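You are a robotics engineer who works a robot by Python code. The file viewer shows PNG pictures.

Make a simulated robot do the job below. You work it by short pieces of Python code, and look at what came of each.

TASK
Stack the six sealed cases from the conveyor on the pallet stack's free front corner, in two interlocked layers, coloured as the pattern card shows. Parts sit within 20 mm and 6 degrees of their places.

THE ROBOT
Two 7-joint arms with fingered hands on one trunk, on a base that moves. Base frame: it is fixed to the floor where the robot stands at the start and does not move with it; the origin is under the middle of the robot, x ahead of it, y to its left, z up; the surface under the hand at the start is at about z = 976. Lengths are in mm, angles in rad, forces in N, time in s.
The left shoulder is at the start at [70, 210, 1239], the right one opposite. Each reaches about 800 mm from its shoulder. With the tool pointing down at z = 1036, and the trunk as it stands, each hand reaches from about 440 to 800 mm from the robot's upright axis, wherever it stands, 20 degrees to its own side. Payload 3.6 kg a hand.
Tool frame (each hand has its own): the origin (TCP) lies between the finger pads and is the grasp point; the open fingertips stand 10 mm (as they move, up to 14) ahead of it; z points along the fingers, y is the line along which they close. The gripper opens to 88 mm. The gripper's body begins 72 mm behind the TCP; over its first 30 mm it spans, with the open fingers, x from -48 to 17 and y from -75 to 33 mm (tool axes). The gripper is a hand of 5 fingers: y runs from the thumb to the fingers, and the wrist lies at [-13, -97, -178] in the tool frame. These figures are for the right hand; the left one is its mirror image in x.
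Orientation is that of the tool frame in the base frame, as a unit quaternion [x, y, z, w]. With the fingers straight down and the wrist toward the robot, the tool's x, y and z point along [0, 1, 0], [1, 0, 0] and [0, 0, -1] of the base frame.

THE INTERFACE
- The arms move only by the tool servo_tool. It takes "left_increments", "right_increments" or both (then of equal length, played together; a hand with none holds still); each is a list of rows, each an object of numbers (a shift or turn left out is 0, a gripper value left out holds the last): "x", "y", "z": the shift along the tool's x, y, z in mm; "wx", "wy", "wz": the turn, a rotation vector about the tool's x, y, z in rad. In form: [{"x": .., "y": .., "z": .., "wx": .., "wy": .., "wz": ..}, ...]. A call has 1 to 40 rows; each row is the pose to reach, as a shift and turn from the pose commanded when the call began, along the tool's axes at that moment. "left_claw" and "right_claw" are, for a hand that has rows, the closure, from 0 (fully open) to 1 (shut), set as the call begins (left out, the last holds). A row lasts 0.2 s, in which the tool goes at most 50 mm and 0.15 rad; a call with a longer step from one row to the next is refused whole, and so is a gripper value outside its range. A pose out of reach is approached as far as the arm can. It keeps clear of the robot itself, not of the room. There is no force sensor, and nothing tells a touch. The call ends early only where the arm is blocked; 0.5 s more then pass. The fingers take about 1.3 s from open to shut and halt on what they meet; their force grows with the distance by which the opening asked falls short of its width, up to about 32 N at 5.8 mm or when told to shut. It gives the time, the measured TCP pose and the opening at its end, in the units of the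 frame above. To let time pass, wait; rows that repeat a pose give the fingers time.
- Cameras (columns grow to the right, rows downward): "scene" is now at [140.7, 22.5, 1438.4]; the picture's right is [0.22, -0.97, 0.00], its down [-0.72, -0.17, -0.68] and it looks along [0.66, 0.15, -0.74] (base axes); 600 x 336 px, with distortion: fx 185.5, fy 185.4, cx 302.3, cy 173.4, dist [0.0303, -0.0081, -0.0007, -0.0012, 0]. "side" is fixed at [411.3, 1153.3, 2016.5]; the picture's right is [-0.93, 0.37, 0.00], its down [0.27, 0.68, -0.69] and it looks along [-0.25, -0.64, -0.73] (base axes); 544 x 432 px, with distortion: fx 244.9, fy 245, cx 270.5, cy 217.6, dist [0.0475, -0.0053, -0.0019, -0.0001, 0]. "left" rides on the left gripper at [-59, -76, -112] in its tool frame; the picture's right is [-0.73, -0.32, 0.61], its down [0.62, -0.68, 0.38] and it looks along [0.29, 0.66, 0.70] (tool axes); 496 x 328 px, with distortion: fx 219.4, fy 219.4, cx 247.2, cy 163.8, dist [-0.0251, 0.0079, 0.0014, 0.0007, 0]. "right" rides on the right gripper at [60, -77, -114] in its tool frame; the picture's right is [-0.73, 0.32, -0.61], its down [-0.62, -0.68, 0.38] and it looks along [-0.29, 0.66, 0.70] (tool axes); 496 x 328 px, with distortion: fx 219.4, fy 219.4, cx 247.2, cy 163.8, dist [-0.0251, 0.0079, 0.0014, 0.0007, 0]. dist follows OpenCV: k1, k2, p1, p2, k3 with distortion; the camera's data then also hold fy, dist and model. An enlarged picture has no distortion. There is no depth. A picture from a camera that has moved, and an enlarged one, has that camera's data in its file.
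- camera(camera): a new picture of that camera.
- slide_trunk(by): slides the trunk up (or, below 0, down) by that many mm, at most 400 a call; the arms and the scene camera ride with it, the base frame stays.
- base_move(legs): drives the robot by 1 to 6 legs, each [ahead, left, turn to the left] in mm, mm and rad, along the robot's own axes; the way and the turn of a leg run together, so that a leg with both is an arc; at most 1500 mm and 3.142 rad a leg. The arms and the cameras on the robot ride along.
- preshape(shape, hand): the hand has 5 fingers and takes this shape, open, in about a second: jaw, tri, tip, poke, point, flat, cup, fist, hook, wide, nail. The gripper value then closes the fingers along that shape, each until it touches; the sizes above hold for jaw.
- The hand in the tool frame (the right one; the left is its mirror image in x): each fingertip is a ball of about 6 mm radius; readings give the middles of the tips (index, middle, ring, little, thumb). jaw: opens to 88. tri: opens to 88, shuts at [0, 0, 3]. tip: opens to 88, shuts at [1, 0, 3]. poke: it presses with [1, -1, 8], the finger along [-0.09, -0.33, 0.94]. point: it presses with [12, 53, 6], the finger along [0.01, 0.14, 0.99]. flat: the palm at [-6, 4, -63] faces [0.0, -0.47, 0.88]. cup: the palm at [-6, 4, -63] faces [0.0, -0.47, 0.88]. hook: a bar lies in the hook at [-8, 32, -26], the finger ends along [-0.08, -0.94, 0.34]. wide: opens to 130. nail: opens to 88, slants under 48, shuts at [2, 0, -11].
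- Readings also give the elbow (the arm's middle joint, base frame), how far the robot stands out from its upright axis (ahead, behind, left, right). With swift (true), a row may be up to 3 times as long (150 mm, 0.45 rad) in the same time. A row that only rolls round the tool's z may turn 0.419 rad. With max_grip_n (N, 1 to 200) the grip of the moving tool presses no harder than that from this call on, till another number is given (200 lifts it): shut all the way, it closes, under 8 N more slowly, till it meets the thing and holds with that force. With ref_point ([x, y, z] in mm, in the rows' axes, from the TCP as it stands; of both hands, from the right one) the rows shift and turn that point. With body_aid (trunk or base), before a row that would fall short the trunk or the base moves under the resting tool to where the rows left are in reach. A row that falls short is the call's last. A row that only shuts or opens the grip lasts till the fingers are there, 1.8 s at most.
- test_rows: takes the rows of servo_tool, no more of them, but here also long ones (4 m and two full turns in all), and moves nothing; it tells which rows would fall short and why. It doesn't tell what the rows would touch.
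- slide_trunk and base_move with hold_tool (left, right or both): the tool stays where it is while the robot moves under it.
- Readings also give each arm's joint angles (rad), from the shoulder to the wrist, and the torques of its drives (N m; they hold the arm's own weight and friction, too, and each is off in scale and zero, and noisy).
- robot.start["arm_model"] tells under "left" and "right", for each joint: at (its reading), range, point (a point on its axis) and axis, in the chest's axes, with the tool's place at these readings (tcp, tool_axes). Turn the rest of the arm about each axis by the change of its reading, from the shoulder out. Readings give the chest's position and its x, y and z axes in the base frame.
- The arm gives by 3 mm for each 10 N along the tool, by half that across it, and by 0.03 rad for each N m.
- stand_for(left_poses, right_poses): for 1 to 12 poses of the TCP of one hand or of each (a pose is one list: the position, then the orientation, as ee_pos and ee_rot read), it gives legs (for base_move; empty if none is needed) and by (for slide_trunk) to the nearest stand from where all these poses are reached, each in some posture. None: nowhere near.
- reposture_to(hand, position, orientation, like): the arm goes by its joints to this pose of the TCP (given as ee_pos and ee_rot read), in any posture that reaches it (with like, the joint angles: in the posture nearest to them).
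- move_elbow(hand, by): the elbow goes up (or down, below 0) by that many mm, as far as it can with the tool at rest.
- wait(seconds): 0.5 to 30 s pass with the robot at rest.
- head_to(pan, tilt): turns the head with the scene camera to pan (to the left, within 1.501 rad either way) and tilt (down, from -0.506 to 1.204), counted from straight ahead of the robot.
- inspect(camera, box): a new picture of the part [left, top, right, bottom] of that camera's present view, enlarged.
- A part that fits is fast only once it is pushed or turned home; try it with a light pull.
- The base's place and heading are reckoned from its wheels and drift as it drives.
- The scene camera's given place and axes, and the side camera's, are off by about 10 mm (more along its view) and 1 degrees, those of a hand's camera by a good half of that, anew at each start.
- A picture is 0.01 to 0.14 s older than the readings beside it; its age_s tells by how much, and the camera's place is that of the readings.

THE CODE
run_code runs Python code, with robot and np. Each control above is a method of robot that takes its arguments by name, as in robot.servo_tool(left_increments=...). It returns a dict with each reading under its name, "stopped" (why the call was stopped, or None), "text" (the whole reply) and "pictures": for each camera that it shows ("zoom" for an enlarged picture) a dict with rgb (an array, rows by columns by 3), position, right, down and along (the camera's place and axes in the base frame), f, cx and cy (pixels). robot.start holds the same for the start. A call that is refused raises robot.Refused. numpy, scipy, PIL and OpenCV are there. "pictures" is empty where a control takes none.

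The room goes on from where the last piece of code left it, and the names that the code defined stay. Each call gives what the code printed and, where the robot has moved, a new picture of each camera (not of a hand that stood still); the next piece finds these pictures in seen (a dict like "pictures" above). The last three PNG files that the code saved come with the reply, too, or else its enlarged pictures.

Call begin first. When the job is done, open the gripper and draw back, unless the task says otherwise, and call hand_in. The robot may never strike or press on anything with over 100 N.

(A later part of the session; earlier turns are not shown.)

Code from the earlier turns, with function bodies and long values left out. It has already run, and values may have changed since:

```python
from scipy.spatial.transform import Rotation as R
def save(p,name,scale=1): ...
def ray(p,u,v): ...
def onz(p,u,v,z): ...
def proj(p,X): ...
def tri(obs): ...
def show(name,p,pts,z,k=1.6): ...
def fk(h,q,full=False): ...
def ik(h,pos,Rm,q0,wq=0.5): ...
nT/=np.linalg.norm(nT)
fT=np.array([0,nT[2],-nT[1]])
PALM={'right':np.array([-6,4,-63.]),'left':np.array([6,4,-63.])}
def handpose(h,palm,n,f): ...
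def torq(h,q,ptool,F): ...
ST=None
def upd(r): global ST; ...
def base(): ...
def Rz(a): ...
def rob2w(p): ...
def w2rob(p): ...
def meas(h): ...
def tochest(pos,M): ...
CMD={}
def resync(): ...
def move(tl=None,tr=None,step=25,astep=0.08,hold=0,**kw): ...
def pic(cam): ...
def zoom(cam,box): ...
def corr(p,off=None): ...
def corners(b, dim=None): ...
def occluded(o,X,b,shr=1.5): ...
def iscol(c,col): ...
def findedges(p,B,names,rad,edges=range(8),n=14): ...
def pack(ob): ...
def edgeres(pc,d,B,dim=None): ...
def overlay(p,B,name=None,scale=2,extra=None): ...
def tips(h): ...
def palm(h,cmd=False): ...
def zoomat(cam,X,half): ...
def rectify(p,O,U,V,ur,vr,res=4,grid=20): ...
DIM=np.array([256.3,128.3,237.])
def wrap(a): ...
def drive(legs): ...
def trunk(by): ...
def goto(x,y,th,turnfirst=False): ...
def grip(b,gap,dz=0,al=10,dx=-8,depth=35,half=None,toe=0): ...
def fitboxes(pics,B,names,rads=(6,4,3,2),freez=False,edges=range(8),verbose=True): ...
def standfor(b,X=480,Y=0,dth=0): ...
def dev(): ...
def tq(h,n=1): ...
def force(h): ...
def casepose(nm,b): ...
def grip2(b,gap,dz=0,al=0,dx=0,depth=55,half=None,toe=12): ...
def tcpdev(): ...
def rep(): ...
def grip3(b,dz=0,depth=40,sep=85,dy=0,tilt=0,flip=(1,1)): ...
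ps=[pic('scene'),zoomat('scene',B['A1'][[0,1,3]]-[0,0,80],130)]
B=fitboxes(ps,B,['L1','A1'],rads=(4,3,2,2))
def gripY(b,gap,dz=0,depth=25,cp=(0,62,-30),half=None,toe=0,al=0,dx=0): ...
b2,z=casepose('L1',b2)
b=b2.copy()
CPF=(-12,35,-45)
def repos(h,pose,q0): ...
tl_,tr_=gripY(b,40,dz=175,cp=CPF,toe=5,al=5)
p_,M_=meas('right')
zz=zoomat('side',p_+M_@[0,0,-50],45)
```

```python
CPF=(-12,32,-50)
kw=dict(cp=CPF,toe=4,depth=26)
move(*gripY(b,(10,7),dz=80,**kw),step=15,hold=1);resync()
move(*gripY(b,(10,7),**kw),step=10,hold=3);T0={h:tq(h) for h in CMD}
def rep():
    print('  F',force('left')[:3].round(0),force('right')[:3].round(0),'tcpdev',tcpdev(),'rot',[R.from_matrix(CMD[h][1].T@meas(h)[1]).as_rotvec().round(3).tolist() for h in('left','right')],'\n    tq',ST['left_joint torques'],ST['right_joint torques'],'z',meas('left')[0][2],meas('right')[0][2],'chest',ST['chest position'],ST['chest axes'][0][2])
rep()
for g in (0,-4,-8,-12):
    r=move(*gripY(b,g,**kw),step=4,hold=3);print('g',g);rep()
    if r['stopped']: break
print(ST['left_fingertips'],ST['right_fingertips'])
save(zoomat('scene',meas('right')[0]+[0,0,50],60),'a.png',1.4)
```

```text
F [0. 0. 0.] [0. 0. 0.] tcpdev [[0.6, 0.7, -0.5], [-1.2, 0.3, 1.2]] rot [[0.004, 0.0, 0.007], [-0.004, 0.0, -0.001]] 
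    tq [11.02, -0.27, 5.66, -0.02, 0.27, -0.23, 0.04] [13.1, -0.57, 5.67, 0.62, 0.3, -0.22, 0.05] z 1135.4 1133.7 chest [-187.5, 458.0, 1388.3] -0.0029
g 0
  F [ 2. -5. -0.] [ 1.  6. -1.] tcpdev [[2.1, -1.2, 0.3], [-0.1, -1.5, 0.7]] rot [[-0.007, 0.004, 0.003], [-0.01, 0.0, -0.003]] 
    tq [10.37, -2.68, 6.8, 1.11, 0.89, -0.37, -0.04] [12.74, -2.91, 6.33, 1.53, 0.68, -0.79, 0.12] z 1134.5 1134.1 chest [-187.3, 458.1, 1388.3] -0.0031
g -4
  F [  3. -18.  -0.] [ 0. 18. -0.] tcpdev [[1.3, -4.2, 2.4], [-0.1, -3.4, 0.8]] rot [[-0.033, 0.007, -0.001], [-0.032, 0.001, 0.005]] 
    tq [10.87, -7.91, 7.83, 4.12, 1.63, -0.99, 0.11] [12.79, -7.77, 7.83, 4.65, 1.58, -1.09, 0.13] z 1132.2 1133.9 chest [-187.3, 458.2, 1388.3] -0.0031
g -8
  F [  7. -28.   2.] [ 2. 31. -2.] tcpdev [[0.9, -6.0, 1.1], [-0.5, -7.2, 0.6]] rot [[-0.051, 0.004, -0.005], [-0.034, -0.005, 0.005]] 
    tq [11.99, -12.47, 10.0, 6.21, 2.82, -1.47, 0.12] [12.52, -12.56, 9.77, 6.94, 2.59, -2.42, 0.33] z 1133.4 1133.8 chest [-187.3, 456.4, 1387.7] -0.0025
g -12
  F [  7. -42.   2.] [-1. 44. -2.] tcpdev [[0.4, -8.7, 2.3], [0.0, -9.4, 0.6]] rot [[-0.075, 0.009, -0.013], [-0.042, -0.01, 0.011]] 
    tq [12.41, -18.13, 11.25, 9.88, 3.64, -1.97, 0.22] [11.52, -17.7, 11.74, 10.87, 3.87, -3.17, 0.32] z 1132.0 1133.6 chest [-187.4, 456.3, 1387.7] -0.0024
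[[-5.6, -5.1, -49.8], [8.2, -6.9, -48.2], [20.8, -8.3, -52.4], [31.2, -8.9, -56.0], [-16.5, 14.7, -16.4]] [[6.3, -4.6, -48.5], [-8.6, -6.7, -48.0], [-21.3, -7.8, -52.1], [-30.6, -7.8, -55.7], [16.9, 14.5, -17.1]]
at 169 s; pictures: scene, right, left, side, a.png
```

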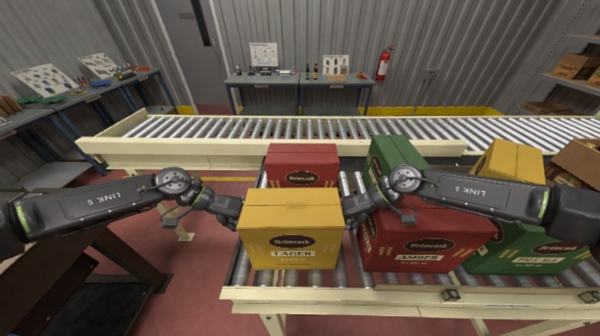

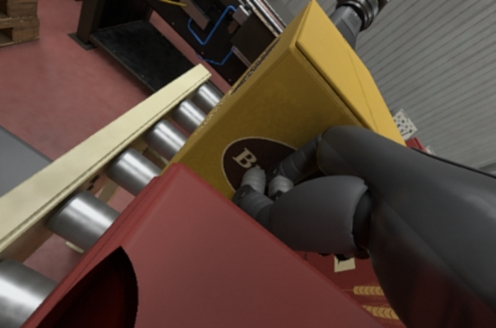

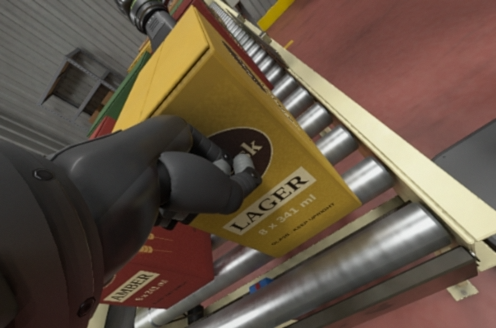

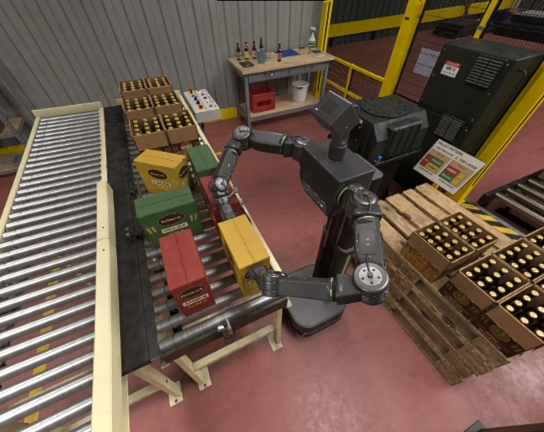

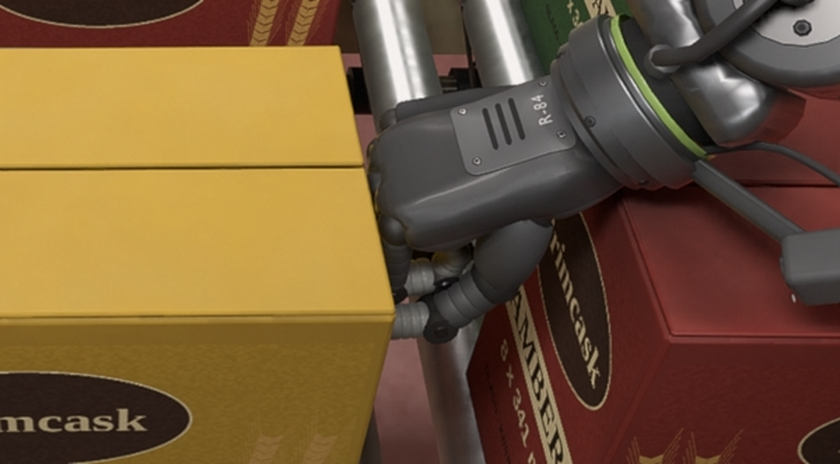

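```python
for g in (-16,-19):
    r=move(*gripY(b,g,**kw),step=4,hold=5);print('g',g);rep()
    if r['stopped']: break
if not r['stopped']:
  for dz in (4,8,12,16,20):
    r=move(*gripY(b,-19,dz=dz,**kw),step=4,hold=5);print('dz',dz);rep()
    if r['stopped']: break
    bb,z=casepose('L1',b)
    if bb[3]>1216: break
save(zoomat('scene',b[[0,1,3]]-[0,0,80],110),'a.png',1.5)
```

```text
STOPPED: stopped in row 3 (right hand): the arm was blocked; the commanded pose is now the measured one
g -16
  F [ 1.  0. -1.] [-1.  1. -4.] tcpdev [[1.9, -10.3, 1.2], [-1.0, -12.7, -1.1]] rot [[-0.111, 0.008, -0.021], [-0.062, -0.013, 0.015]] 
    tq [9.96, -0.48, 6.34, -0.06, 0.56, -0.19, -0.1] [11.18, -1.25, 4.22, 1.24, 0.27, -0.02, 0.04] z 1133.0 1135.1 chest [-187.9, 456.2, 1387.1] -0.0026
at 170 s; pictures: scene, side, a.png
```

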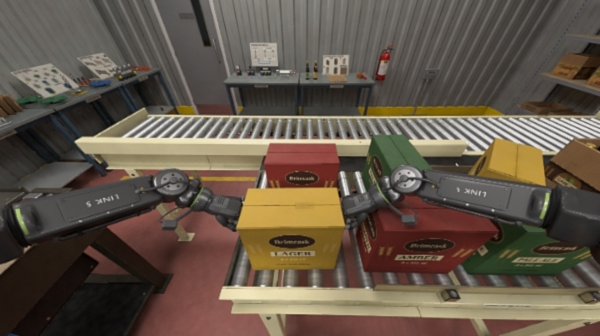

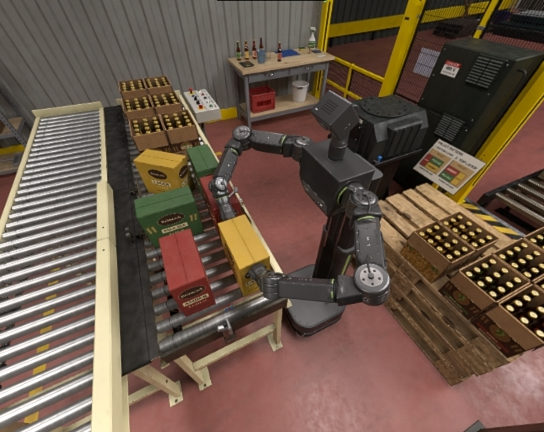

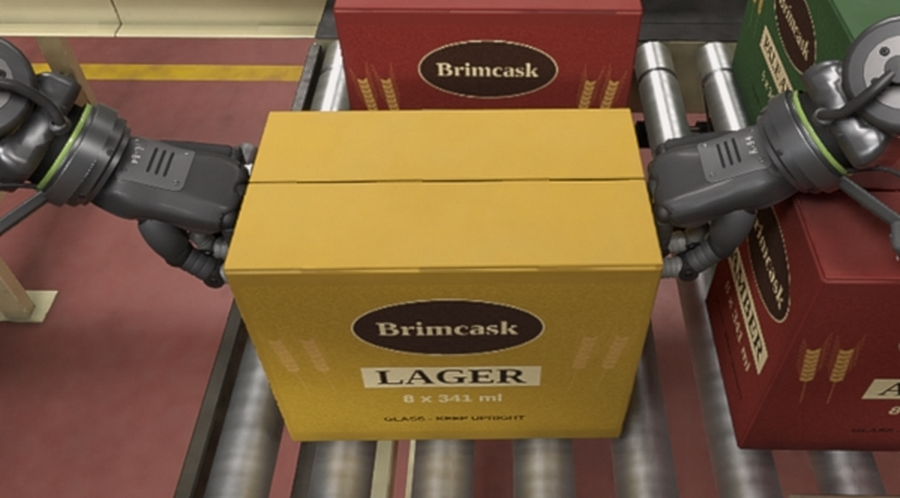

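```python
resync();move(*gripY(b,(6,5),**kw),step=4,hold=3);resync();move(*gripY(b,(6,4),**kw),step=4,hold=3)
def avgtq(n=6):
    a={h:[] for h in CMD}
    for i in range(n):
        r=robot.wait(seconds=0.5);upd(r)
        for h in a: a[h].append(r[h+'_joint torques'])
    return {h:np.mean(a[h],0) for h in a}
def force(h,t=None,cp=None):
    q=np.array(ST[h+'_joint angles']);pos,M,P,A=fk(h,q,True);X=pos+M@(PALM[h] if cp is None else cp)
    J=np.array([np.r_[np.cross(A[i],X-P[i])/1000,A[i]] for i in range(7)])
    w=np.array([1,1,1.5,1.5,6,6,10.]);t=tq(h) if t is None else t
    return np.linalg.lstsq(np.r_[J*w[:,None],np.c_[np.zeros((3,3)),np.eye(3)*0.7]],np.r_[(t-T0[h])*w,0,0,0],rcond=None)[0]
def repa(n=4):
    t=avgtq(n);F=[force(h,t[h])[:3] for h in('left','right')]
    print('  F',F[0].round(1),F[1].round(1),'|F|',np.linalg.norm(F,axis=1).round(1),'tcpdev',tcpdev(),'z',meas('left')[0][2],meas('right')[0][2],'chest',ST['chest position'][2],ST['chest axes'][0][2])
T0=avgtq();bb,z=casepose('L1',b);b=np.r_[bb[:3],1213]
kw=dict(cp=CPF,toe=7,depth=24)
move(*gripY(b,(4,3),**kw),step=4,hold=3);repa()
r=move(*gripY(b,-10,**kw),step=4,hold=4);repa()
for dz in (4,8,12,16,20):
    r=move(*gripY(b,-10,dz=dz,**kw),step=4,hold=4);print('dz',dz);repa()
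    if r['stopped']: break
    bb,z=casepose('L1',b)
    if bb[3]>1216: break
save(z,'a.png',1.5)
```

```text
fit n 74 med 0.13 {'L1': array([ 291.5 ,  527.63,   95.94, 1213.09])}
  F [-0.8  0.8  0.6] [ 0.2 -0.8 -0.7] |F| [1.3 1. ] tcpdev [[0.3, 0.2, -1.1], [0.3, -0.2, 0.2]] z 1136.6 1135.2 chest 1387.8 -0.0027
  F [  3.3 -31.9   2.3] [-1.8 34.4 -0.2] |F| [32.2 34.4] tcpdev [[-0.0, -5.5, -0.9], [-0.0, -8.7, -1.9]] z 1135.7 1136.3 chest 1387.8 -0.0026
dz 4
  F [  4.9 -32.6  11.3] [-2.  34.5  5.9] |F| [34.8 35. ] tcpdev [[0.6, -7.2, 2.2], [0.2, -8.8, 2.7]] z 1136.4 1135.7 chest 1387.3 -0.0038
fit n 74 med 0.15 {'L1': array([ 291.84,  527.61,   96.07, 1213.09])}
dz 8
  F [  3.6 -31.9  12.5] [-1.3 31.2 12. ] |F| [34.5 33.5] tcpdev [[-0.1, -7.6, 5.5], [-1.5, -6.6, 4.3]] z 1137.1 1138.4 chest 1386.9 -0.0048
fit n 74 med 0.17 {'L1': array([ 291.77,  527.5 ,   96.19, 1213.08])}
dz 12
  F [  3.9 -31.9  12.5] [-1.9 30.9 13.5] |F| [34.5 33.8] tcpdev [[0.9, -8.0, 4.2], [-1.2, -7.7, 5.2]] z 1142.3 1141.4 chest 1386.9 -0.0054
fit n 74 med 0.12 {'L1': array([ 291.87,  527.45,   96.12, 1213.01])}
dz 16
  F [  3.8 -32.3  12.7] [-2.3 30.9 13.5] |F| [34.9 33.8] tcpdev [[0.7, -6.9, 6.0], [-1.8, -8.6, 5.0]] z 1144.7 1145.5 chest 1386.9 -0.0054
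fit n 74 med 0.14 {'L1': array([ 291.84,  527.48,   96.11, 1213.  ])}
dz 20
  F [  3.9 -31.   11.9] [-2.4 30.9 12.8] |F| [33.4 33.5] tcpdev [[2.4, -8.6, 4.8], [-1.0, -7.3, 5.5]] z 1149.7 1149.1 chest 1386.9 -0.0053
fit n 74 med 0.16 {'L1': array([ 291.97,  527.49,   96.14, 1212.79])}
at 199 s; pictures: scene, right, left, side, a.png
```

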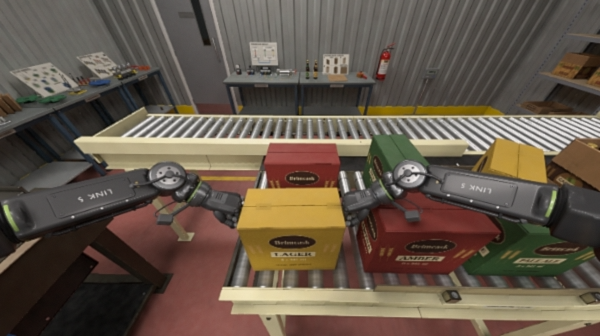

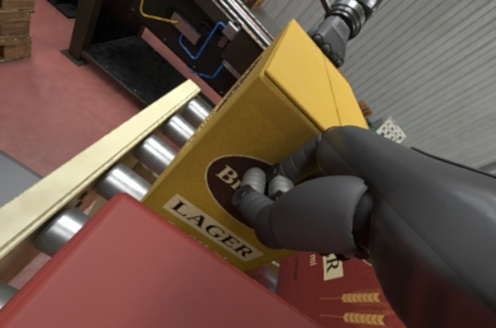

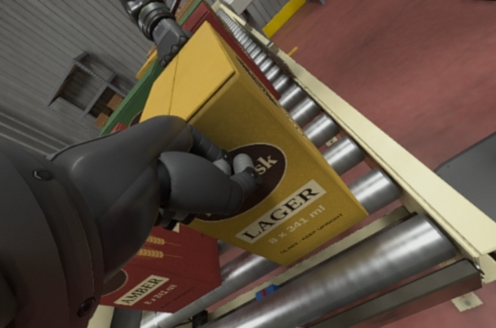

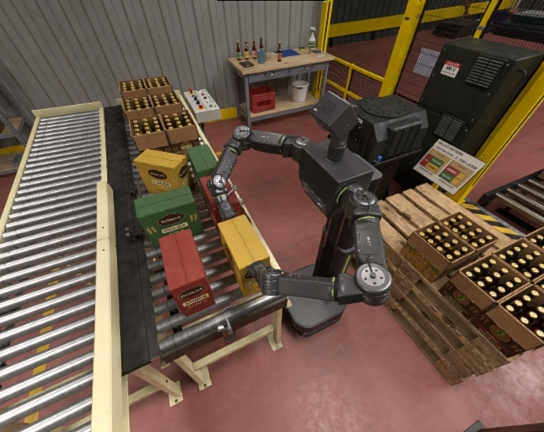

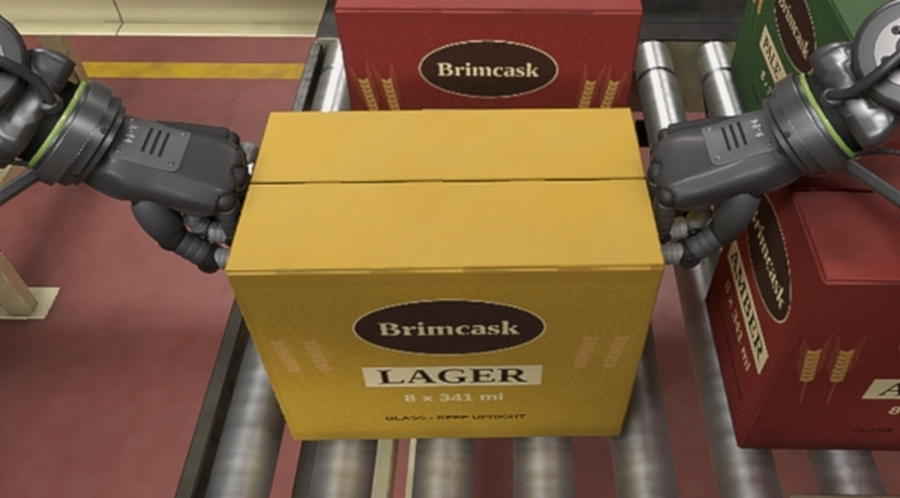

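```python
move(*gripY(b,(8,6),dz=16,**kw),step=5,hold=2);resync()
move(*gripY(b,(30,20),dz=175,**kw),step=20,hold=1);resync()
QP=[2.0,0.9,-1.7,1.7,-0.8,1.2,-0.8]
tl_,tr_=grip2(b,30,dz=170,toe=25)
repos('right',tr_,QP);repos('left',tl_,QP)
upd(robot.preshape(shape='flat',hand='left'));upd(robot.preshape(shape='flat',hand='right'));upd(robot.wait(seconds=1));resync()
k2=dict(toe=24,depth=45)
move(*grip2(b,8,dz=80,**k2),step=20,hold=1);resync()
move(*grip2(b,6,**k2),step=12,hold=3);resync();move(*grip2(b,6,**k2),step=12,hold=3);T0=avgtq();repa()
r=move(*grip2(b,-14,**k2),step=4,hold=3);repa()
for dz in (-8,-16,-24,-16,-8,0,8,16):
    r=move(*grip2(b,-14,dz=dz,**k2),step=4,hold=3);print('dz',dz,end='');repa(3)
    if r['stopped']: break
bb,z=casepose('L1',b)
save(zoomat('scene',tips('right')[1]+[0,0,20],50),'a.png',1.4)
```

```text
right [ 2.01  0.95 -1.75  1.66 -0.61  1.18 -0.98] 0.0 0.23
left [ 2.05  1.11 -1.8   1.66 -0.61  1.28 -1.04] 0.0 0.14
  F [ 0.8 -0.3  0.3] [-0.4 -0.   0.2] |F| [0.9 0.5] tcpdev [[0.1, -0.1, 0.0], [1.0, 0.6, 0.3]] z 1251.6 1250.8 chest 1386.5 -0.0028
  F [  3.  -17.2  -0.9] [-0.6 16.8  0.1] |F| [17.4 16.8] tcpdev [[-1.7, 2.9, -7.5], [1.4, 2.6, -7.7]] z 1249.1 1249.4 chest 1386.8 -0.0025
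dz -8  F [  3.1 -19.6  -9.4] [-1.2 19.  -9.2] |F| [22.  21.1] tcpdev [[-1.7, -0.7, -7.5], [0.7, -0.0, -7.3]] z 1244.7 1244.0 chest 1387.1 -0.0007
dz -16  F [  3.2 -19.1  -7.6] [-0.7 18.7 -9.3] |F| [20.8 20.9] tcpdev [[-0.9, -0.0, -8.8], [1.6, -0.3, -6.8]] z 1236.1 1236.2 chest 1387.1 -0.0007
dz -24  F [  1.6 -18.3  -7.7] [-3.3 18.7 -7.6] |F| [19.9 20.4] tcpdev [[-0.6, -0.2, -8.3], [1.3, 0.3, -6.7]] z 1228.2 1227.6 chest 1387.1 -0.0009
dz -16  F [  2.4 -17.8   3.4] [ 1.9 19.6  2.3] |F| [18.2 19.9] tcpdev [[-2.4, 4.7, -8.1], [0.1, 4.0, -5.3]] z 1231.4 1231.8 chest 1384.2 -0.0032
dz -8  F [  3.1 -19.2   9.4] [ 0.8 19.9  8.9] |F| [21.6 21.8] tcpdev [[-2.4, 5.5, -7.8], [1.4, 6.4, -5.3]] z 1238.5 1237.5 chest 1385.1 -0.0046
dz 0  F [  3.2 -19.9   9. ] [ 0.7 20.   9. ] |F| [22.1 21.9] tcpdev [[-3.7, 3.8, -6.4], [2.3, 7.9, -6.2]] z 1248.1 1244.0 chest 1383.2 -0.0047
dz 8  F [  4.  -18.9   8.9] [ 1.4 19.7  8.2] |F| [21.2 21.4] tcpdev [[-3.0, 5.6, -7.9], [2.4, 6.7, -7.2]] z 1254.4 1253.3 chest 1383.2 -0.0048
dz 16  F [  3.8 -20.2   8.7] [ 1.5 20.2  8.9] |F| [22.4 22.2] tcpdev [[-3.3, 5.9, -6.7], [2.3, 6.3, -6.3]] z 1262.1 1261.6 chest 1383.2 -0.0048
fit n 74 med 0.18 {'L1': array([ 292.02,  527.62,   96.12, 1212.86])}
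at 252 s; pictures: scene, right, left, side, a.png
```

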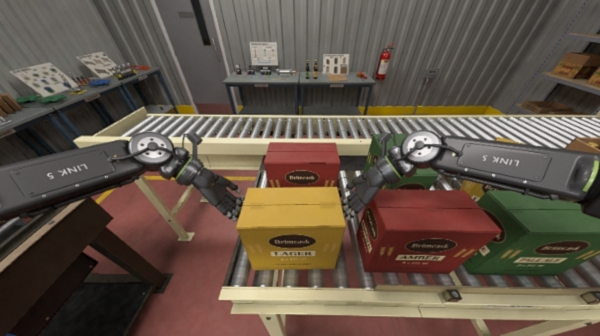

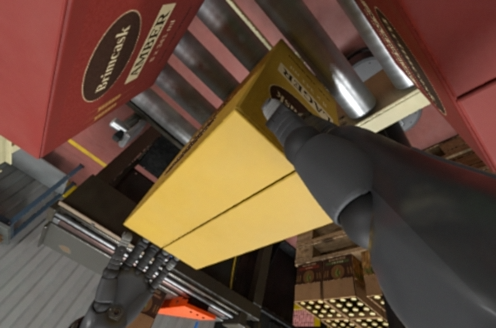

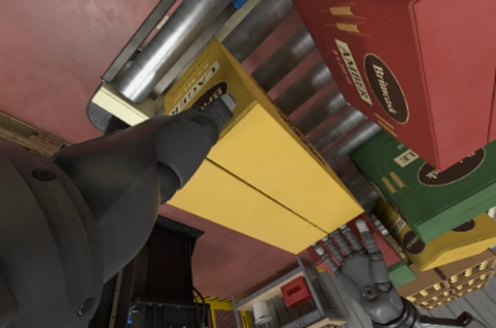

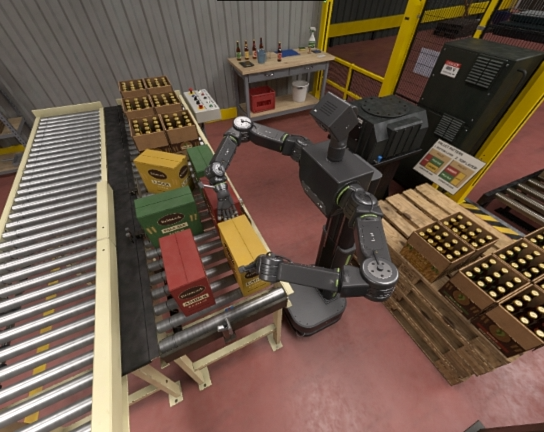

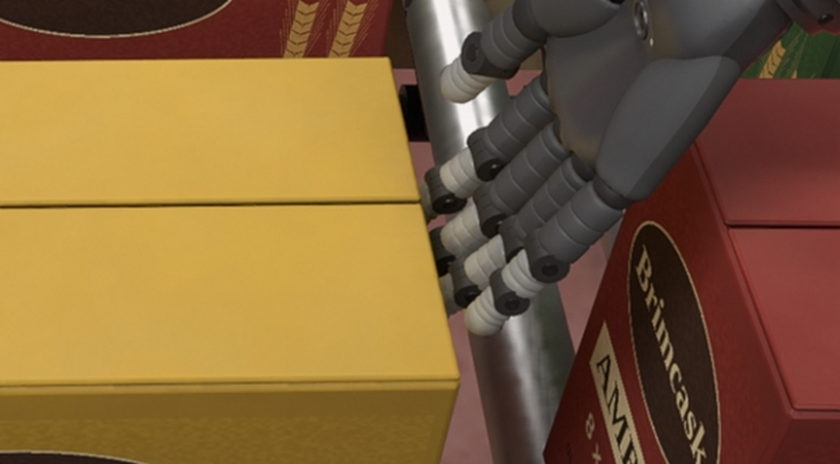

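```python
move(*grip2(b,8,dz=16,**k2),step=5,hold=2);resync()
move(*grip2(b,30,dz=170,toe=10),step=20,hold=1);resync()
def claw(l,r,n=4,**kw):
    rows=[{'x':0.}]*n;a={}
    if l is not None: a.update(left_increments=rows,left_claw=float(l))
    if r is not None: a.update(right_increments=rows,right_claw=float(r))
    return upd(robot.servo_tool(**a,**kw))
def tipsnf(h):
    t=np.array(ST[h+'_fingertips'])-PALM[h];return np.c_[t[:,0]*(1 if h=='right' else -1),t@fT,t@nT].round(0).astype(int).tolist()
upd(robot.preshape(shape='cup',hand='left'))
for c in (0,0.1,0.2,0.3,0.45,0.6):
    claw(c,c);print(c,'cup ',tipsnf('left'));print(c,'flat',tipsnf('right'))
for h,nm in (('left','a.png'),('right','b.png')):
    save(zoomat('scene',palm(h)-[0,0,20],70),nm,1.3)
claw(0,0)
zz=zoomat('scene',np.r_[b[:2],976]+[0,-100,0],130)
rectify(zz,np.r_[b[:2],976],-Rz(b[2])@[1,0,0],-Rz(b[2]-np.pi/2)@[1,0,0],(-260,400),(-250,160),1.6,25).save('c.png')
```

```text
0 cup  [[22, 88, -3], [-2, 98, -3], [-26, 89, 0], [-48, 67, -2], [51, 42, 16]]
0 flat [[14, 87, 6], [-3, 97, 2], [-21, 90, 1], [-40, 69, 0], [40, 49, 0]]
0.1 cup  [[22, 88, 1], [-2, 98, 0], [-24, 89, 4], [-47, 67, 4], [51, 42, 16]]
0.1 flat [[14, 87, 6], [-3, 97, 2], [-21, 90, 1], [-40, 69, 0], [40, 49, 0]]
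0.2 cup  [[22, 88, 5], [-2, 96, 4], [-25, 89, 4], [-47, 67, 4], [51, 42, 16]]
0.2 flat [[14, 87, 6], [-3, 97, 2], [-21, 90, 1], [-40, 69, 0], [40, 49, 0]]
0.3 cup  [[21, 85, 8], [-2, 96, 8], [-24, 87, 11], [-46, 66, 7], [51, 42, 16]]
0.3 flat [[14, 87, 6], [-3, 97, 2], [-21, 90, 1], [-40, 69, 0], [40, 49, 0]]
0.45 cup  [[22, 84, 13], [-3, 94, 13], [-24, 86, 12], [-46, 64, 10], [51, 41, 16]]
0.45 flat [[14, 87, 6], [-3, 97, 2], [-21, 90, 1], [-40, 69, 0], [40, 49, 0]]
0.6 cup  [[20, 82, 17], [-3, 90, 18], [-24, 83, 17], [-45, 62, 15], [51, 42, 16]]
0.6 flat [[16, 88, 5], [-3, 97, 2], [-21, 90, 1], [-40, 69, 0], [40, 49, 0]]
at 293 s; pictures: scene, right, left, side, a.png, b.png, c.png
```

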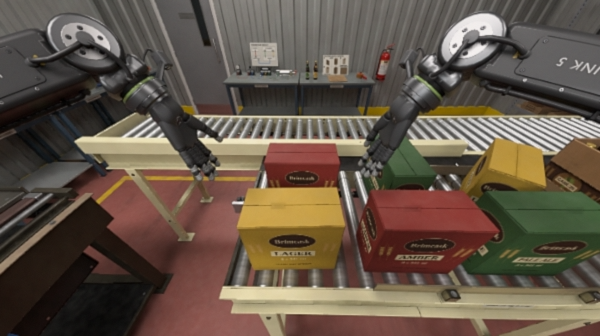

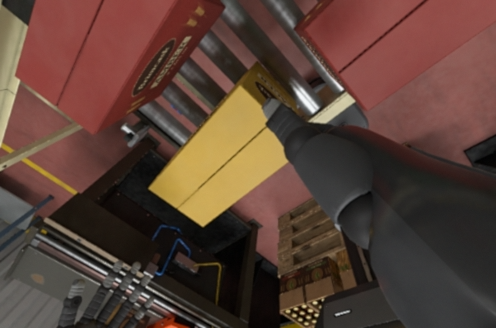

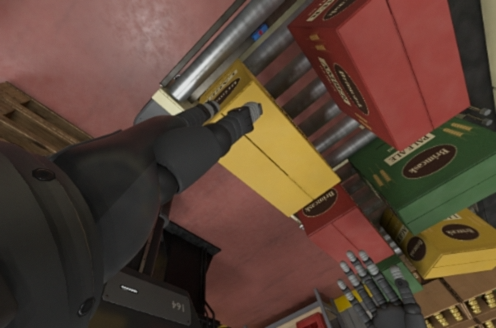

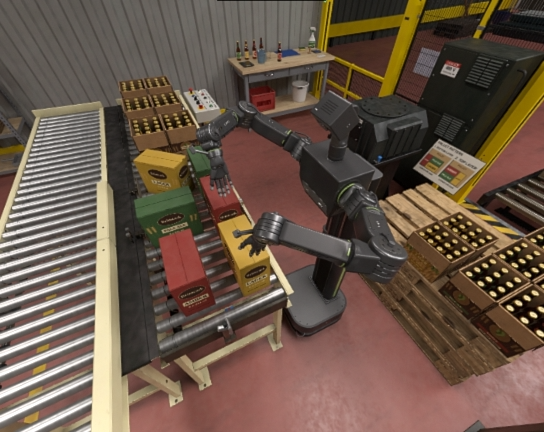

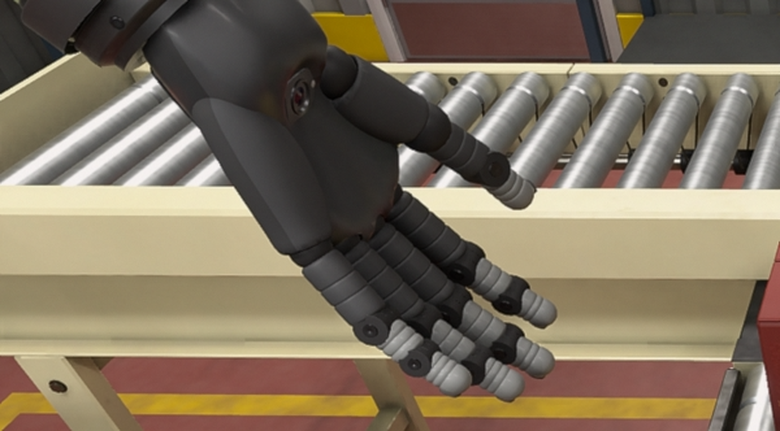

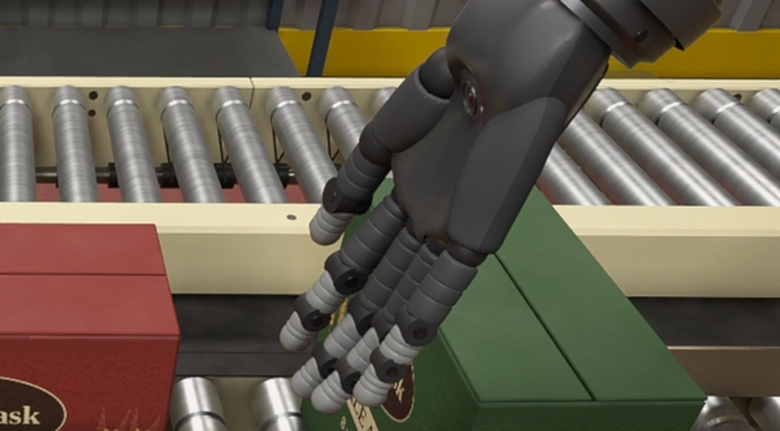

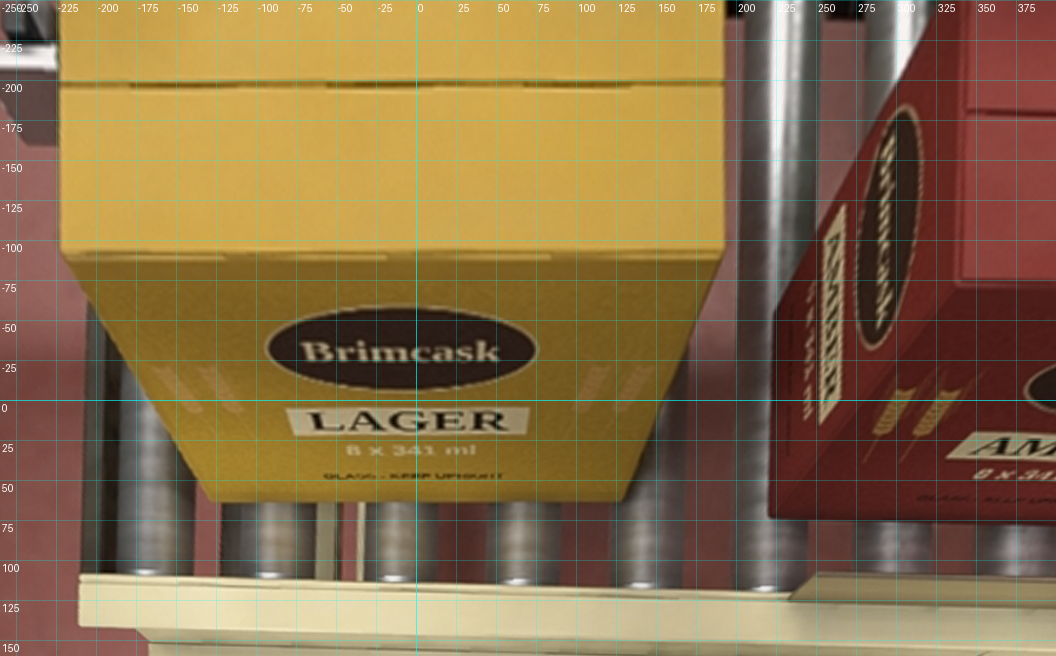

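```python
upd(robot.preshape(shape='cup',hand='right'))
for c in (0.8,1.0,0):
    claw(c,c,6);print(c,tipsnf('left'),tipsnf('right'))
resync()
move(*grip(b,24,dz=130,al=0,dx=0),step=20,hold=1);resync()
move(*grip(b,24,al=0,dx=0,depth=30),step=15,hold=3);resync();move(*grip(b,22,al=0,dx=0,depth=30),hold=3);T0=avgtq(4)
for g in (10,4,-2,-8):
    r=move(*grip(b,g,al=0,dx=0,depth=30),step=4,hold=3);print('g',g,end='');repa(2);print('   ',tipsnf('left'),tipsnf('right'),'gap',np.linalg.norm(palm('left')-palm('right')).round(1),[R.from_matrix(CMD[h][1].T@meas(h)[1]).as_rotvec().round(3).tolist() for h in('left','right')])
    if r['stopped']: break
save(zoomat('scene',palm('left')-[0,0,20],70),'a.png',1.3)
```

```text
0.8 [[19, 75, 27], [-2, 83, 29], [-23, 76, 27], [-43, 57, 23], [51, 42, 16]] [[18, 75, 26], [-2, 83, 29], [-22, 76, 28], [-43, 56, 22], [51, 42, 16]]
1.0 [[12, 32, 48], [-2, 35, 54], [-17, 30, 51], [-30, 21, 42], [50, 43, 14]] [[12, 30, 50], [-2, 34, 54], [-17, 28, 51], [-31, 21, 42], [48, 43, 14]]
0 [[22, 88, -3], [-2, 97, 0], [-26, 89, -4], [-49, 66, -2], [51, 43, 16]] [[22, 88, -3], [-2, 97, 0], [-26, 90, -3], [-49, 67, -1], [51, 43, 16]]
g 10  F [-1.  -6.7  1.2] [-2.2  7.9 -0.1] |F| [6.9 8.2] tcpdev [[-2.6, 1.2, -2.8], [0.6, 0.9, -2.9]] z 1157.1 1157.4 chest 1388.4 -0.0033
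    [[22, 88, -3], [-2, 96, -2], [-26, 89, -4], [-49, 66, -2], [50, 42, 15]] [[22, 88, -3], [-2, 97, 0], [-26, 90, -3], [-49, 67, -1], [51, 42, 15]] gap 297.9 [[-0.003, -0.009, -0.01], [-0.009, 0.014, 0.009]]
g 4  F [  1.4 -18.9   1.1] [-1.  18.6 -0.1] |F| [19.  18.7] tcpdev [[-1.2, 4.2, -7.1], [1.5, 2.4, -5.9]] z 1156.5 1157.5 chest 1387.5 -0.0029
    [[22, 88, -3], [-2, 96, -2], [-26, 89, -4], [-49, 66, -2], [50, 42, 14]] [[22, 88, -3], [-3, 97, 0], [-26, 90, -3], [-49, 67, -1], [50, 42, 13]] gap 294.1 [[-0.007, -0.02, -0.02], [-0.01, 0.026, 0.018]]
g -2  F [ -3.7 -28.6  -2. ] [-2.3 28.  -1.7] |F| [28.9 28.1] tcpdev [[-5.6, 3.0, -10.9], [3.8, 3.8, -8.7]] z 1159.3 1157.6 chest 1388.4 -0.0041
    [[22, 88, -3], [-2, 96, -2], [-26, 89, -4], [-49, 66, -2], [47, 45, 12]] [[22, 88, -3], [-2, 97, -2], [-26, 90, -3], [-49, 67, -1], [48, 44, 11]] gap 287.4 [[-0.014, -0.034, -0.015], [-0.016, 0.037, 0.021]]
g -8  F [  3.3 -41.   -1.9] [-2.5 40.4 -2.4] |F| [41.2 40.5] tcpdev [[-4.7, 5.8, -14.1], [3.0, 5.9, -12.8]] z 1158.4 1157.7 chest 1388.5 -0.003
    [[22, 88, -3], [-2, 96, -2], [-26, 89, -4], [-49, 66, -2], [49, 44, 11]] [[22, 88, -3], [-2, 97, -2], [-26, 90, -3], [-49, 67, -1], [48, 45, 12]] gap 283.8 [[-0.011, -0.045, -0.03], [-0.018, 0.049, 0.03]]
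at 320 s; pictures: scene, right, left, side, a.png
```

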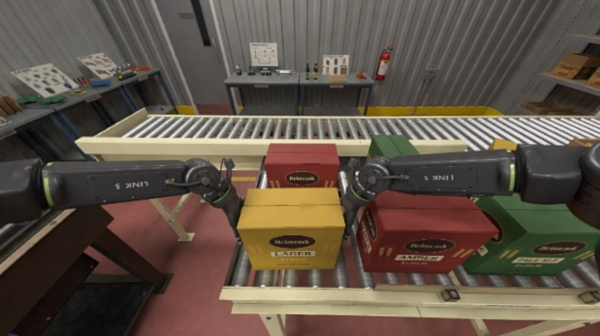

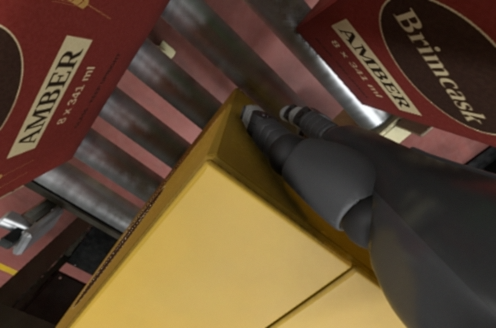

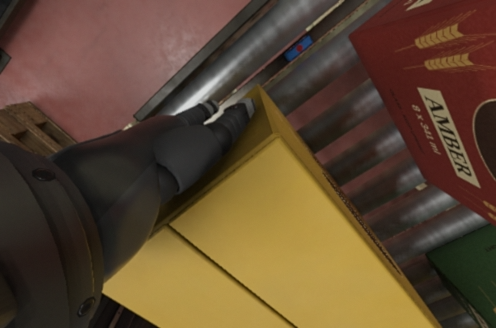

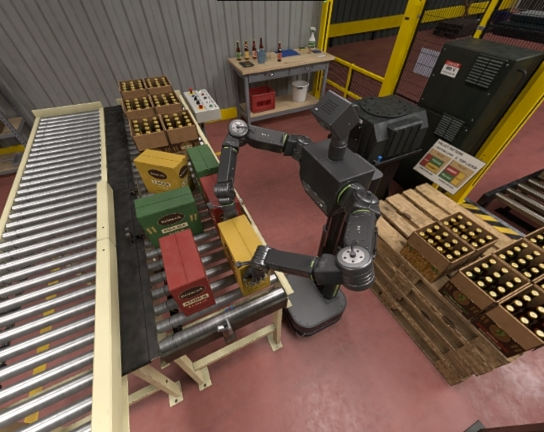

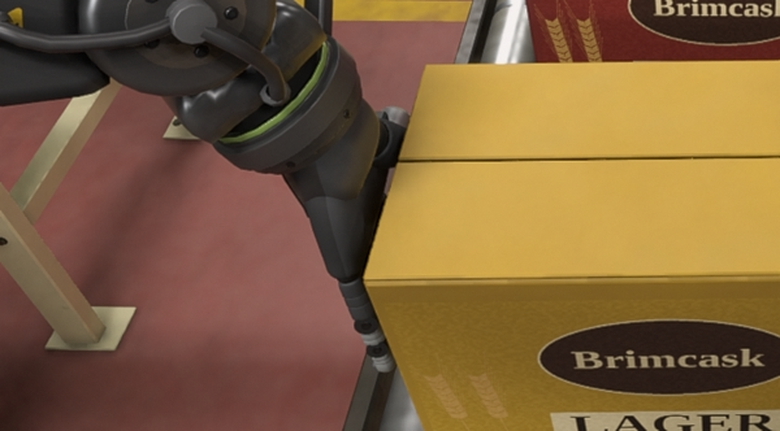

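```python
move(*grip(b,24,al=0,dx=0,depth=30),step=6,hold=2);resync()
move(*grip(b,26,al=0,dx=0,depth=30,dz=130),step=20,hold=1);resync()
upd(robot.preshape(shape='flat',hand='left'));upd(robot.wait(seconds=1))
bb,z=casepose('L1',b);b=np.r_[bb[:3],1213]
def tippose(h,b,out,ztip,toe,al=0,dx=0,tip=None,half=None):
    s=1 if h=='left' else -1;u=Rz(b[2])@[1,0,0];fw=Rz(b[2]-np.pi/2)@[1,0,0];half=DIM[0]/2 if half is None else half
    P=np.array([b[0],b[1],ztip])+fw*dx+s*u*(half+out);a=np.radians(al);t=np.radians(toe)
    n=-s*u;f=fw*np.sin(a)+np.array([0,0,-np.cos(a)])
    _,M=handpose(h,P,n*np.cos(t)-f*np.sin(t),f*np.cos(t)+n*np.sin(t))
    tip=np.array(ST[h+'_fingertips'][1]) if tip is None else tip
    return P-M@tip,M
resync();move(tippose('left',b,14,1150,15),step=20,hold=1)
move(tippose('left',b,9,1000,15),step=20,hold=2);resync();move(tippose('left',b,8,995,15),hold=3);T0=avgtq(3)
for zt in (988,982,976,970,964):
    r=move(tippose('left',b,8,zt,15),step=3,hold=3);F=force('left');print(zt,tips('left')[1],F[:3].round(0),tcpdev()[0])
    if r['stopped'] or np.linalg.norm(F[:3])>15: break
save(zoomat('side',tips('left')[1]+[0,0,30],30),'a.png',1.4)
save(zoomat('scene',tips('left')[1]+[0,0,30],45),'b.png',1.4)
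```

```text
fit n 74 med 0.18 {'L1': array([ 292.44,  527.73,   96.14, 1212.28])}
988 [278.22 663.27 986.39] [-2.  1.  2.] [0.1, 1.6, 0.4]
982 [280.02 662.97 982.39] [ 1. -0. -0.] [-1.6, -0.5, 0.5]
976 [278.72 663.17 975.89] [1. 1. 1.] [-0.4, 0.1, 0.2]
970 [279.34 664.07 967.95] [-1.  0.  0.] [-1.2, 2.2, -0.0]
964 [278.62 664.07 962.39] [ 3.  1. -2.] [-0.4, 1.8, -0.3]
at 338 s; pictures: scene, right, left, side, a.png, b.png
```

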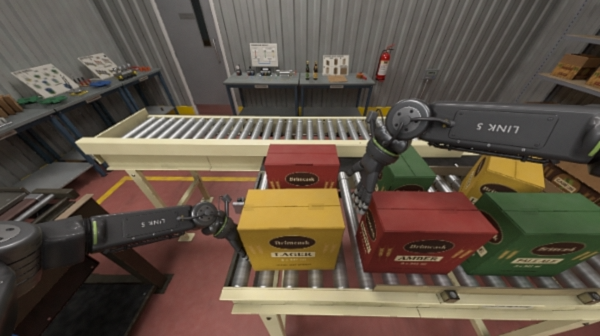

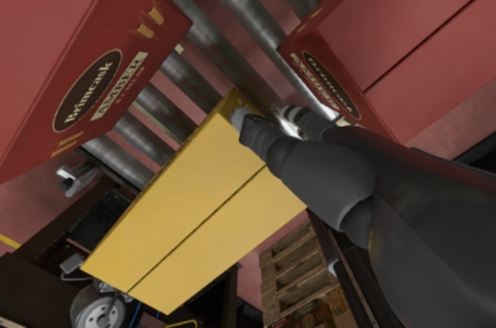

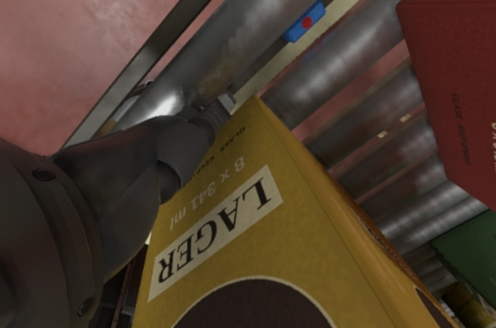

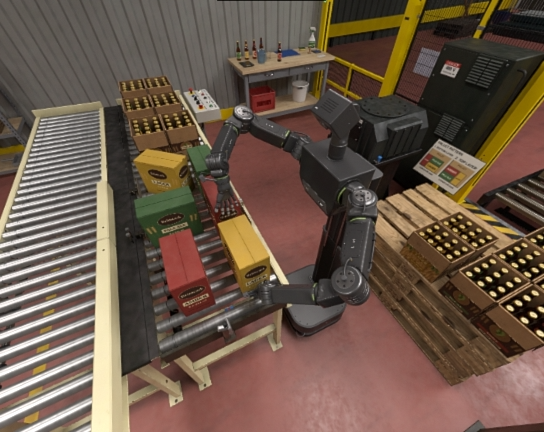

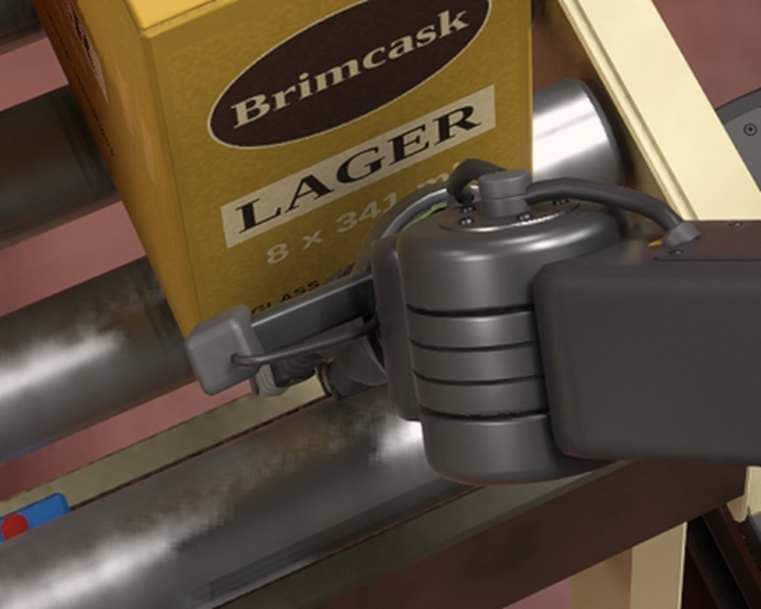

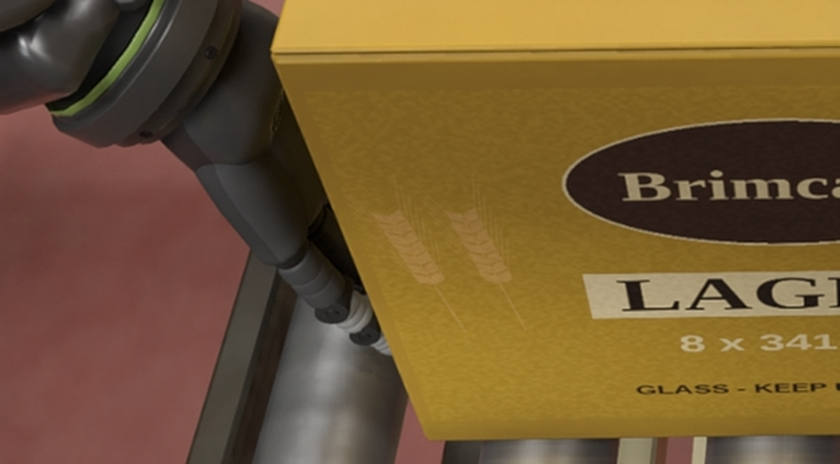

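```python
move(tippose('left',b,14,1000,15),step=10,hold=1);move(tippose('left',b,40,1060,8),step=15,hold=1)
upd(robot.preshape(shape='cup',hand='left'));claw(0.35,None,6);resync()
ZB=976.
def hookpose(h,b,nface,fbot,zb=None,toe=0,al=0,dx=0,half=None):
    """the case's bottom end edge sits at (f=fbot,n=nface) of the hand"""
    zb=b[3]-DIM[2] if zb is None else zb
    return tippose(h,b,0,zb,toe,al,dx,tip=PALM[h]+fT*fbot+nT*nface,half=half)
def rel(h,b,zb=ZB):
    s=1 if h=='left' else -1;u=Rz(b[2])@[1,0,0];fw=Rz(b[2]-np.pi/2)@[1,0,0];t=tips(h)-np.r_[b[:2],zb]
    return np.c_[t@fw,s*(t@u)-DIM[0]/2,-t[:,2]].round(0).astype(int).tolist()
move(hookpose('left',b,20,115),step=10,hold=2);resync();move(hookpose('left',b,20,112),hold=3);T0=avgtq(3);print(rel('left',b))
for nf,fb,c in ((19,100,0.35),(18,90,0.35),(18,82,0.4),(17,76,0.5),(16,72,0.6),(15,70,0.7)):
    r=move(hookpose('left',b,nf,fb),step=4,hold=4,left_claw=c);F=force('left');print(nf,fb,c,'fw,out,depth',rel('left',b),F[:3].round(0),tcpdev()[0],tipsnf('left')[:3])
    if r['stopped'] or np.linalg.norm(F[:3])>18: break
save(zoomat('scene',tips('left')[1]+[0,0,30],45),'b.png',1.4)
save(zoomat('left',tips('left')[0],90),'a.png',1.6)
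```

```text
[[20, 13, -27], [-3, 12, -16], [-27, 12, -24], [-47, 12, -46], [50, 6, -69]]
19 100 0.35 fw,out,depth [[22, 13, -16], [-1, 12, -6], [-25, 11, -14], [-45, 11, -35], [53, 6, -60]] [-2. -1. -1.] [-0.4, 0.4, -2.1] [[22, 85, 9], [-2, 95, 10], [-25, 87, 10]]
18 90 0.35 fw,out,depth [[23, 14, -6], [0, 13, 4], [-24, 12, -4], [-44, 12, -26], [52, 7, -50]] [-1. -3. -2.] [-1.5, 1.1, -3.8] [[22, 85, 9], [-2, 95, 10], [-25, 87, 10]]
18 82 0.4 fw,out,depth [[20, 9, 4], [-3, 8, 13], [-25, 9, 4], [-46, 10, -17], [50, 7, -38]] [-1.  1.  2.] [0.5, 1.0, -1.2] [[21, 86, 10], [-3, 94, 11], [-25, 86, 10]]
17 76 0.5 fw,out,depth [[21, 7, 8], [-3, 6, 17], [-25, 6, 8], [-46, 8, -12], [50, 7, -34]] [-1. -3.  0.] [0.8, 2.1, -2.9] [[22, 83, 14], [-2, 93, 15], [-24, 84, 15]]
16 72 0.6 fw,out,depth [[19, 4, 11], [-3, 2, 20], [-26, 3, 12], [-46, 6, -9], [47, 7, -28]] [ 0. -4.  1.] [0.9, 2.8, -3.1] [[20, 82, 16], [-2, 92, 18], [-24, 83, 17]]
15 70 0.7 fw,out,depth [[17, -4, 9], [-4, -4, 18], [-25, -3, 11], [-44, 2, -9], [47, 6, -25]] [ 3. -6.  2.] [1.5, 2.9, -3.4] [[19, 79, 23], [-2, 88, 24], [-23, 81, 22]]
at 360 s; pictures: scene, left, side, b.png, a.png
```

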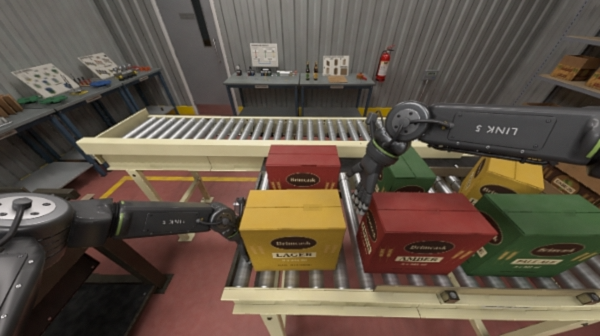

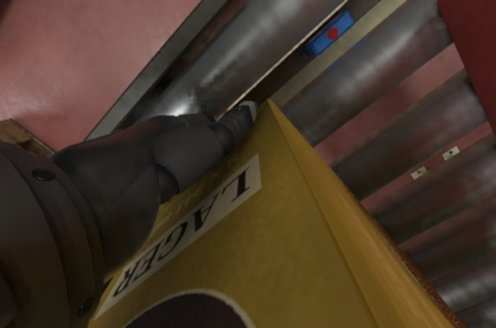

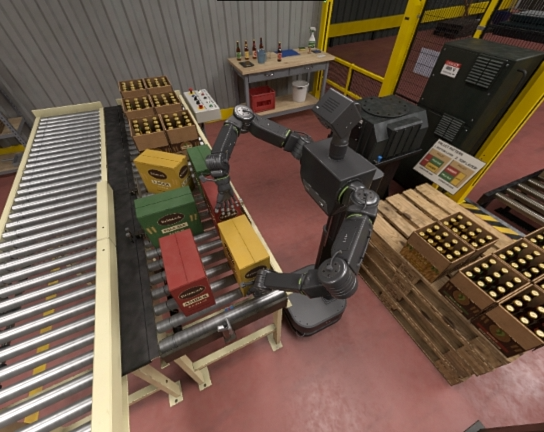

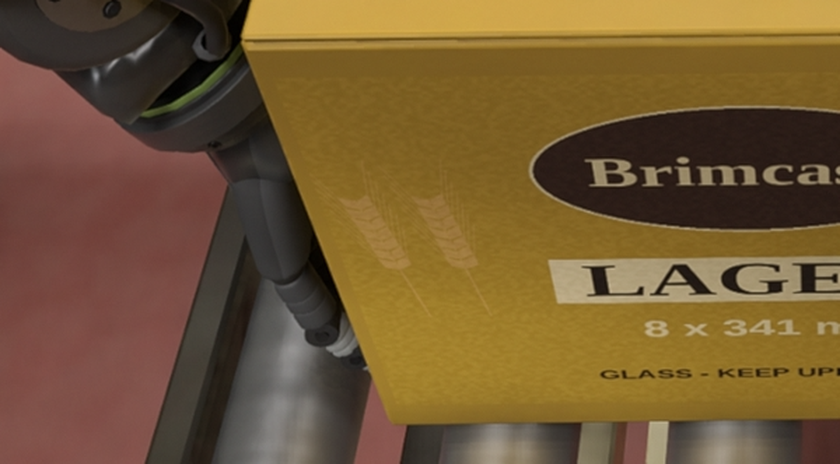

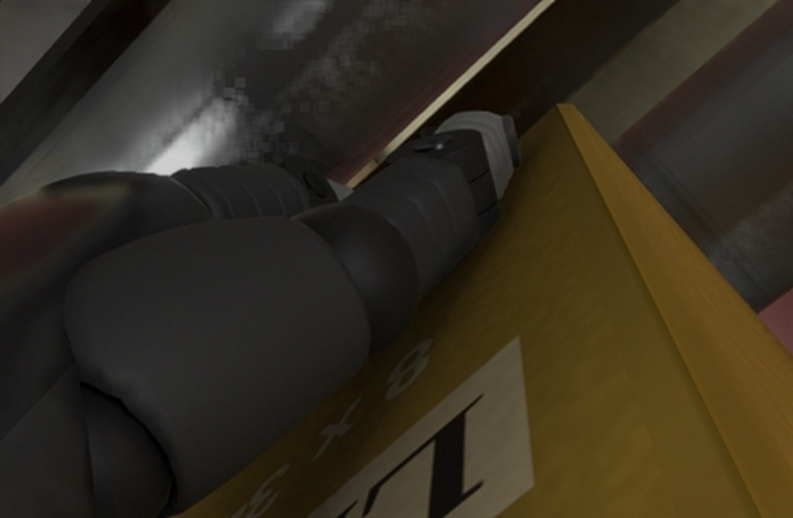

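```python
for nf,fb,c in ((15,69,0.78),(15,74,0.78),(15,79,0.78),(15,84,0.78),(15,89,0.78),(15,94,0.78)):
    r=move(hookpose('left',b,nf,fb),step=3,hold=4,left_claw=c);t=avgtq(2);F=force('left',t['left']);print(nf,fb,c,rel('left',b),F[:3].round(1),tcpdev()[0],tipsnf('left'))
    if r['stopped'] or np.linalg.norm(F[:3])>35: break
z=zoomat('scene',b[[0,1,3]]-[0,0,80],110);overlay(z,{'L1':b},'a.png',1.6)
save(zoomat('scene',tips('left')[1]+[0,0,30],45),'b.png',1.4)
```

```text
15 69 0.78 [[19, -7, 8], [-2, -8, 16], [-23, -6, 10], [-42, -2, -9], [53, 1, -27]] [ 2.6 -8.5  5. ] [1.0, 3.9, -2.9] [[20, 76, 27], [-2, 84, 28], [-23, 77, 26], [-42, 58, 23], [53, 41, 18]]
15 74 0.78 [[20, -8, 4], [-1, -8, 12], [-22, -6, 6], [-43, -3, -13], [51, 3, -30]] [ 0.8 -3.8  6.2] [0.3, 4.1, -2.4] [[20, 76, 27], [-2, 84, 28], [-23, 77, 26], [-43, 58, 23], [50, 42, 16]]
15 79 0.78 [[18, -8, 0], [-3, -9, 8], [-24, -7, 1], [-45, -4, -19], [49, 3, -34]] [ 1.4 -5.  10.6] [1.7, 4.5, -1.9] [[19, 76, 26], [-2, 84, 28], [-23, 77, 26], [-43, 56, 23], [50, 42, 16]]
15 84 0.78 [[16, -7, -2], [-4, -9, 5], [-25, -8, -1], [-44, -3, -21], [48, 3, -37]] [ 1.4 -3.2 15.6] [2.4, 6.0, -0.8] [[19, 77, 26], [-2, 84, 28], [-23, 78, 27], [-42, 57, 22], [50, 42, 16]]
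15 89 0.78 [[18, -8, -7], [-3, -9, 0], [-24, -9, -5], [-44, -4, -26], [49, 2, -41]] [-0.6 -3.3 14.6] [1.0, 6.6, 0.2] [[19, 76, 26], [-2, 84, 28], [-23, 78, 27], [-43, 57, 22], [50, 42, 16]]
15 94 0.78 [[20, -8, -12], [-1, -8, -4], [-22, -7, -10], [-42, -4, -31], [51, 3, -45]] [-1.4 -5.9 16.7] [-0.2, 7.9, -0.5] [[19, 76, 27], [-2, 84, 28], [-23, 77, 27], [-42, 57, 23], [50, 42, 16]]
at 376 s; pictures: scene, left, side, a.png, b.png
```

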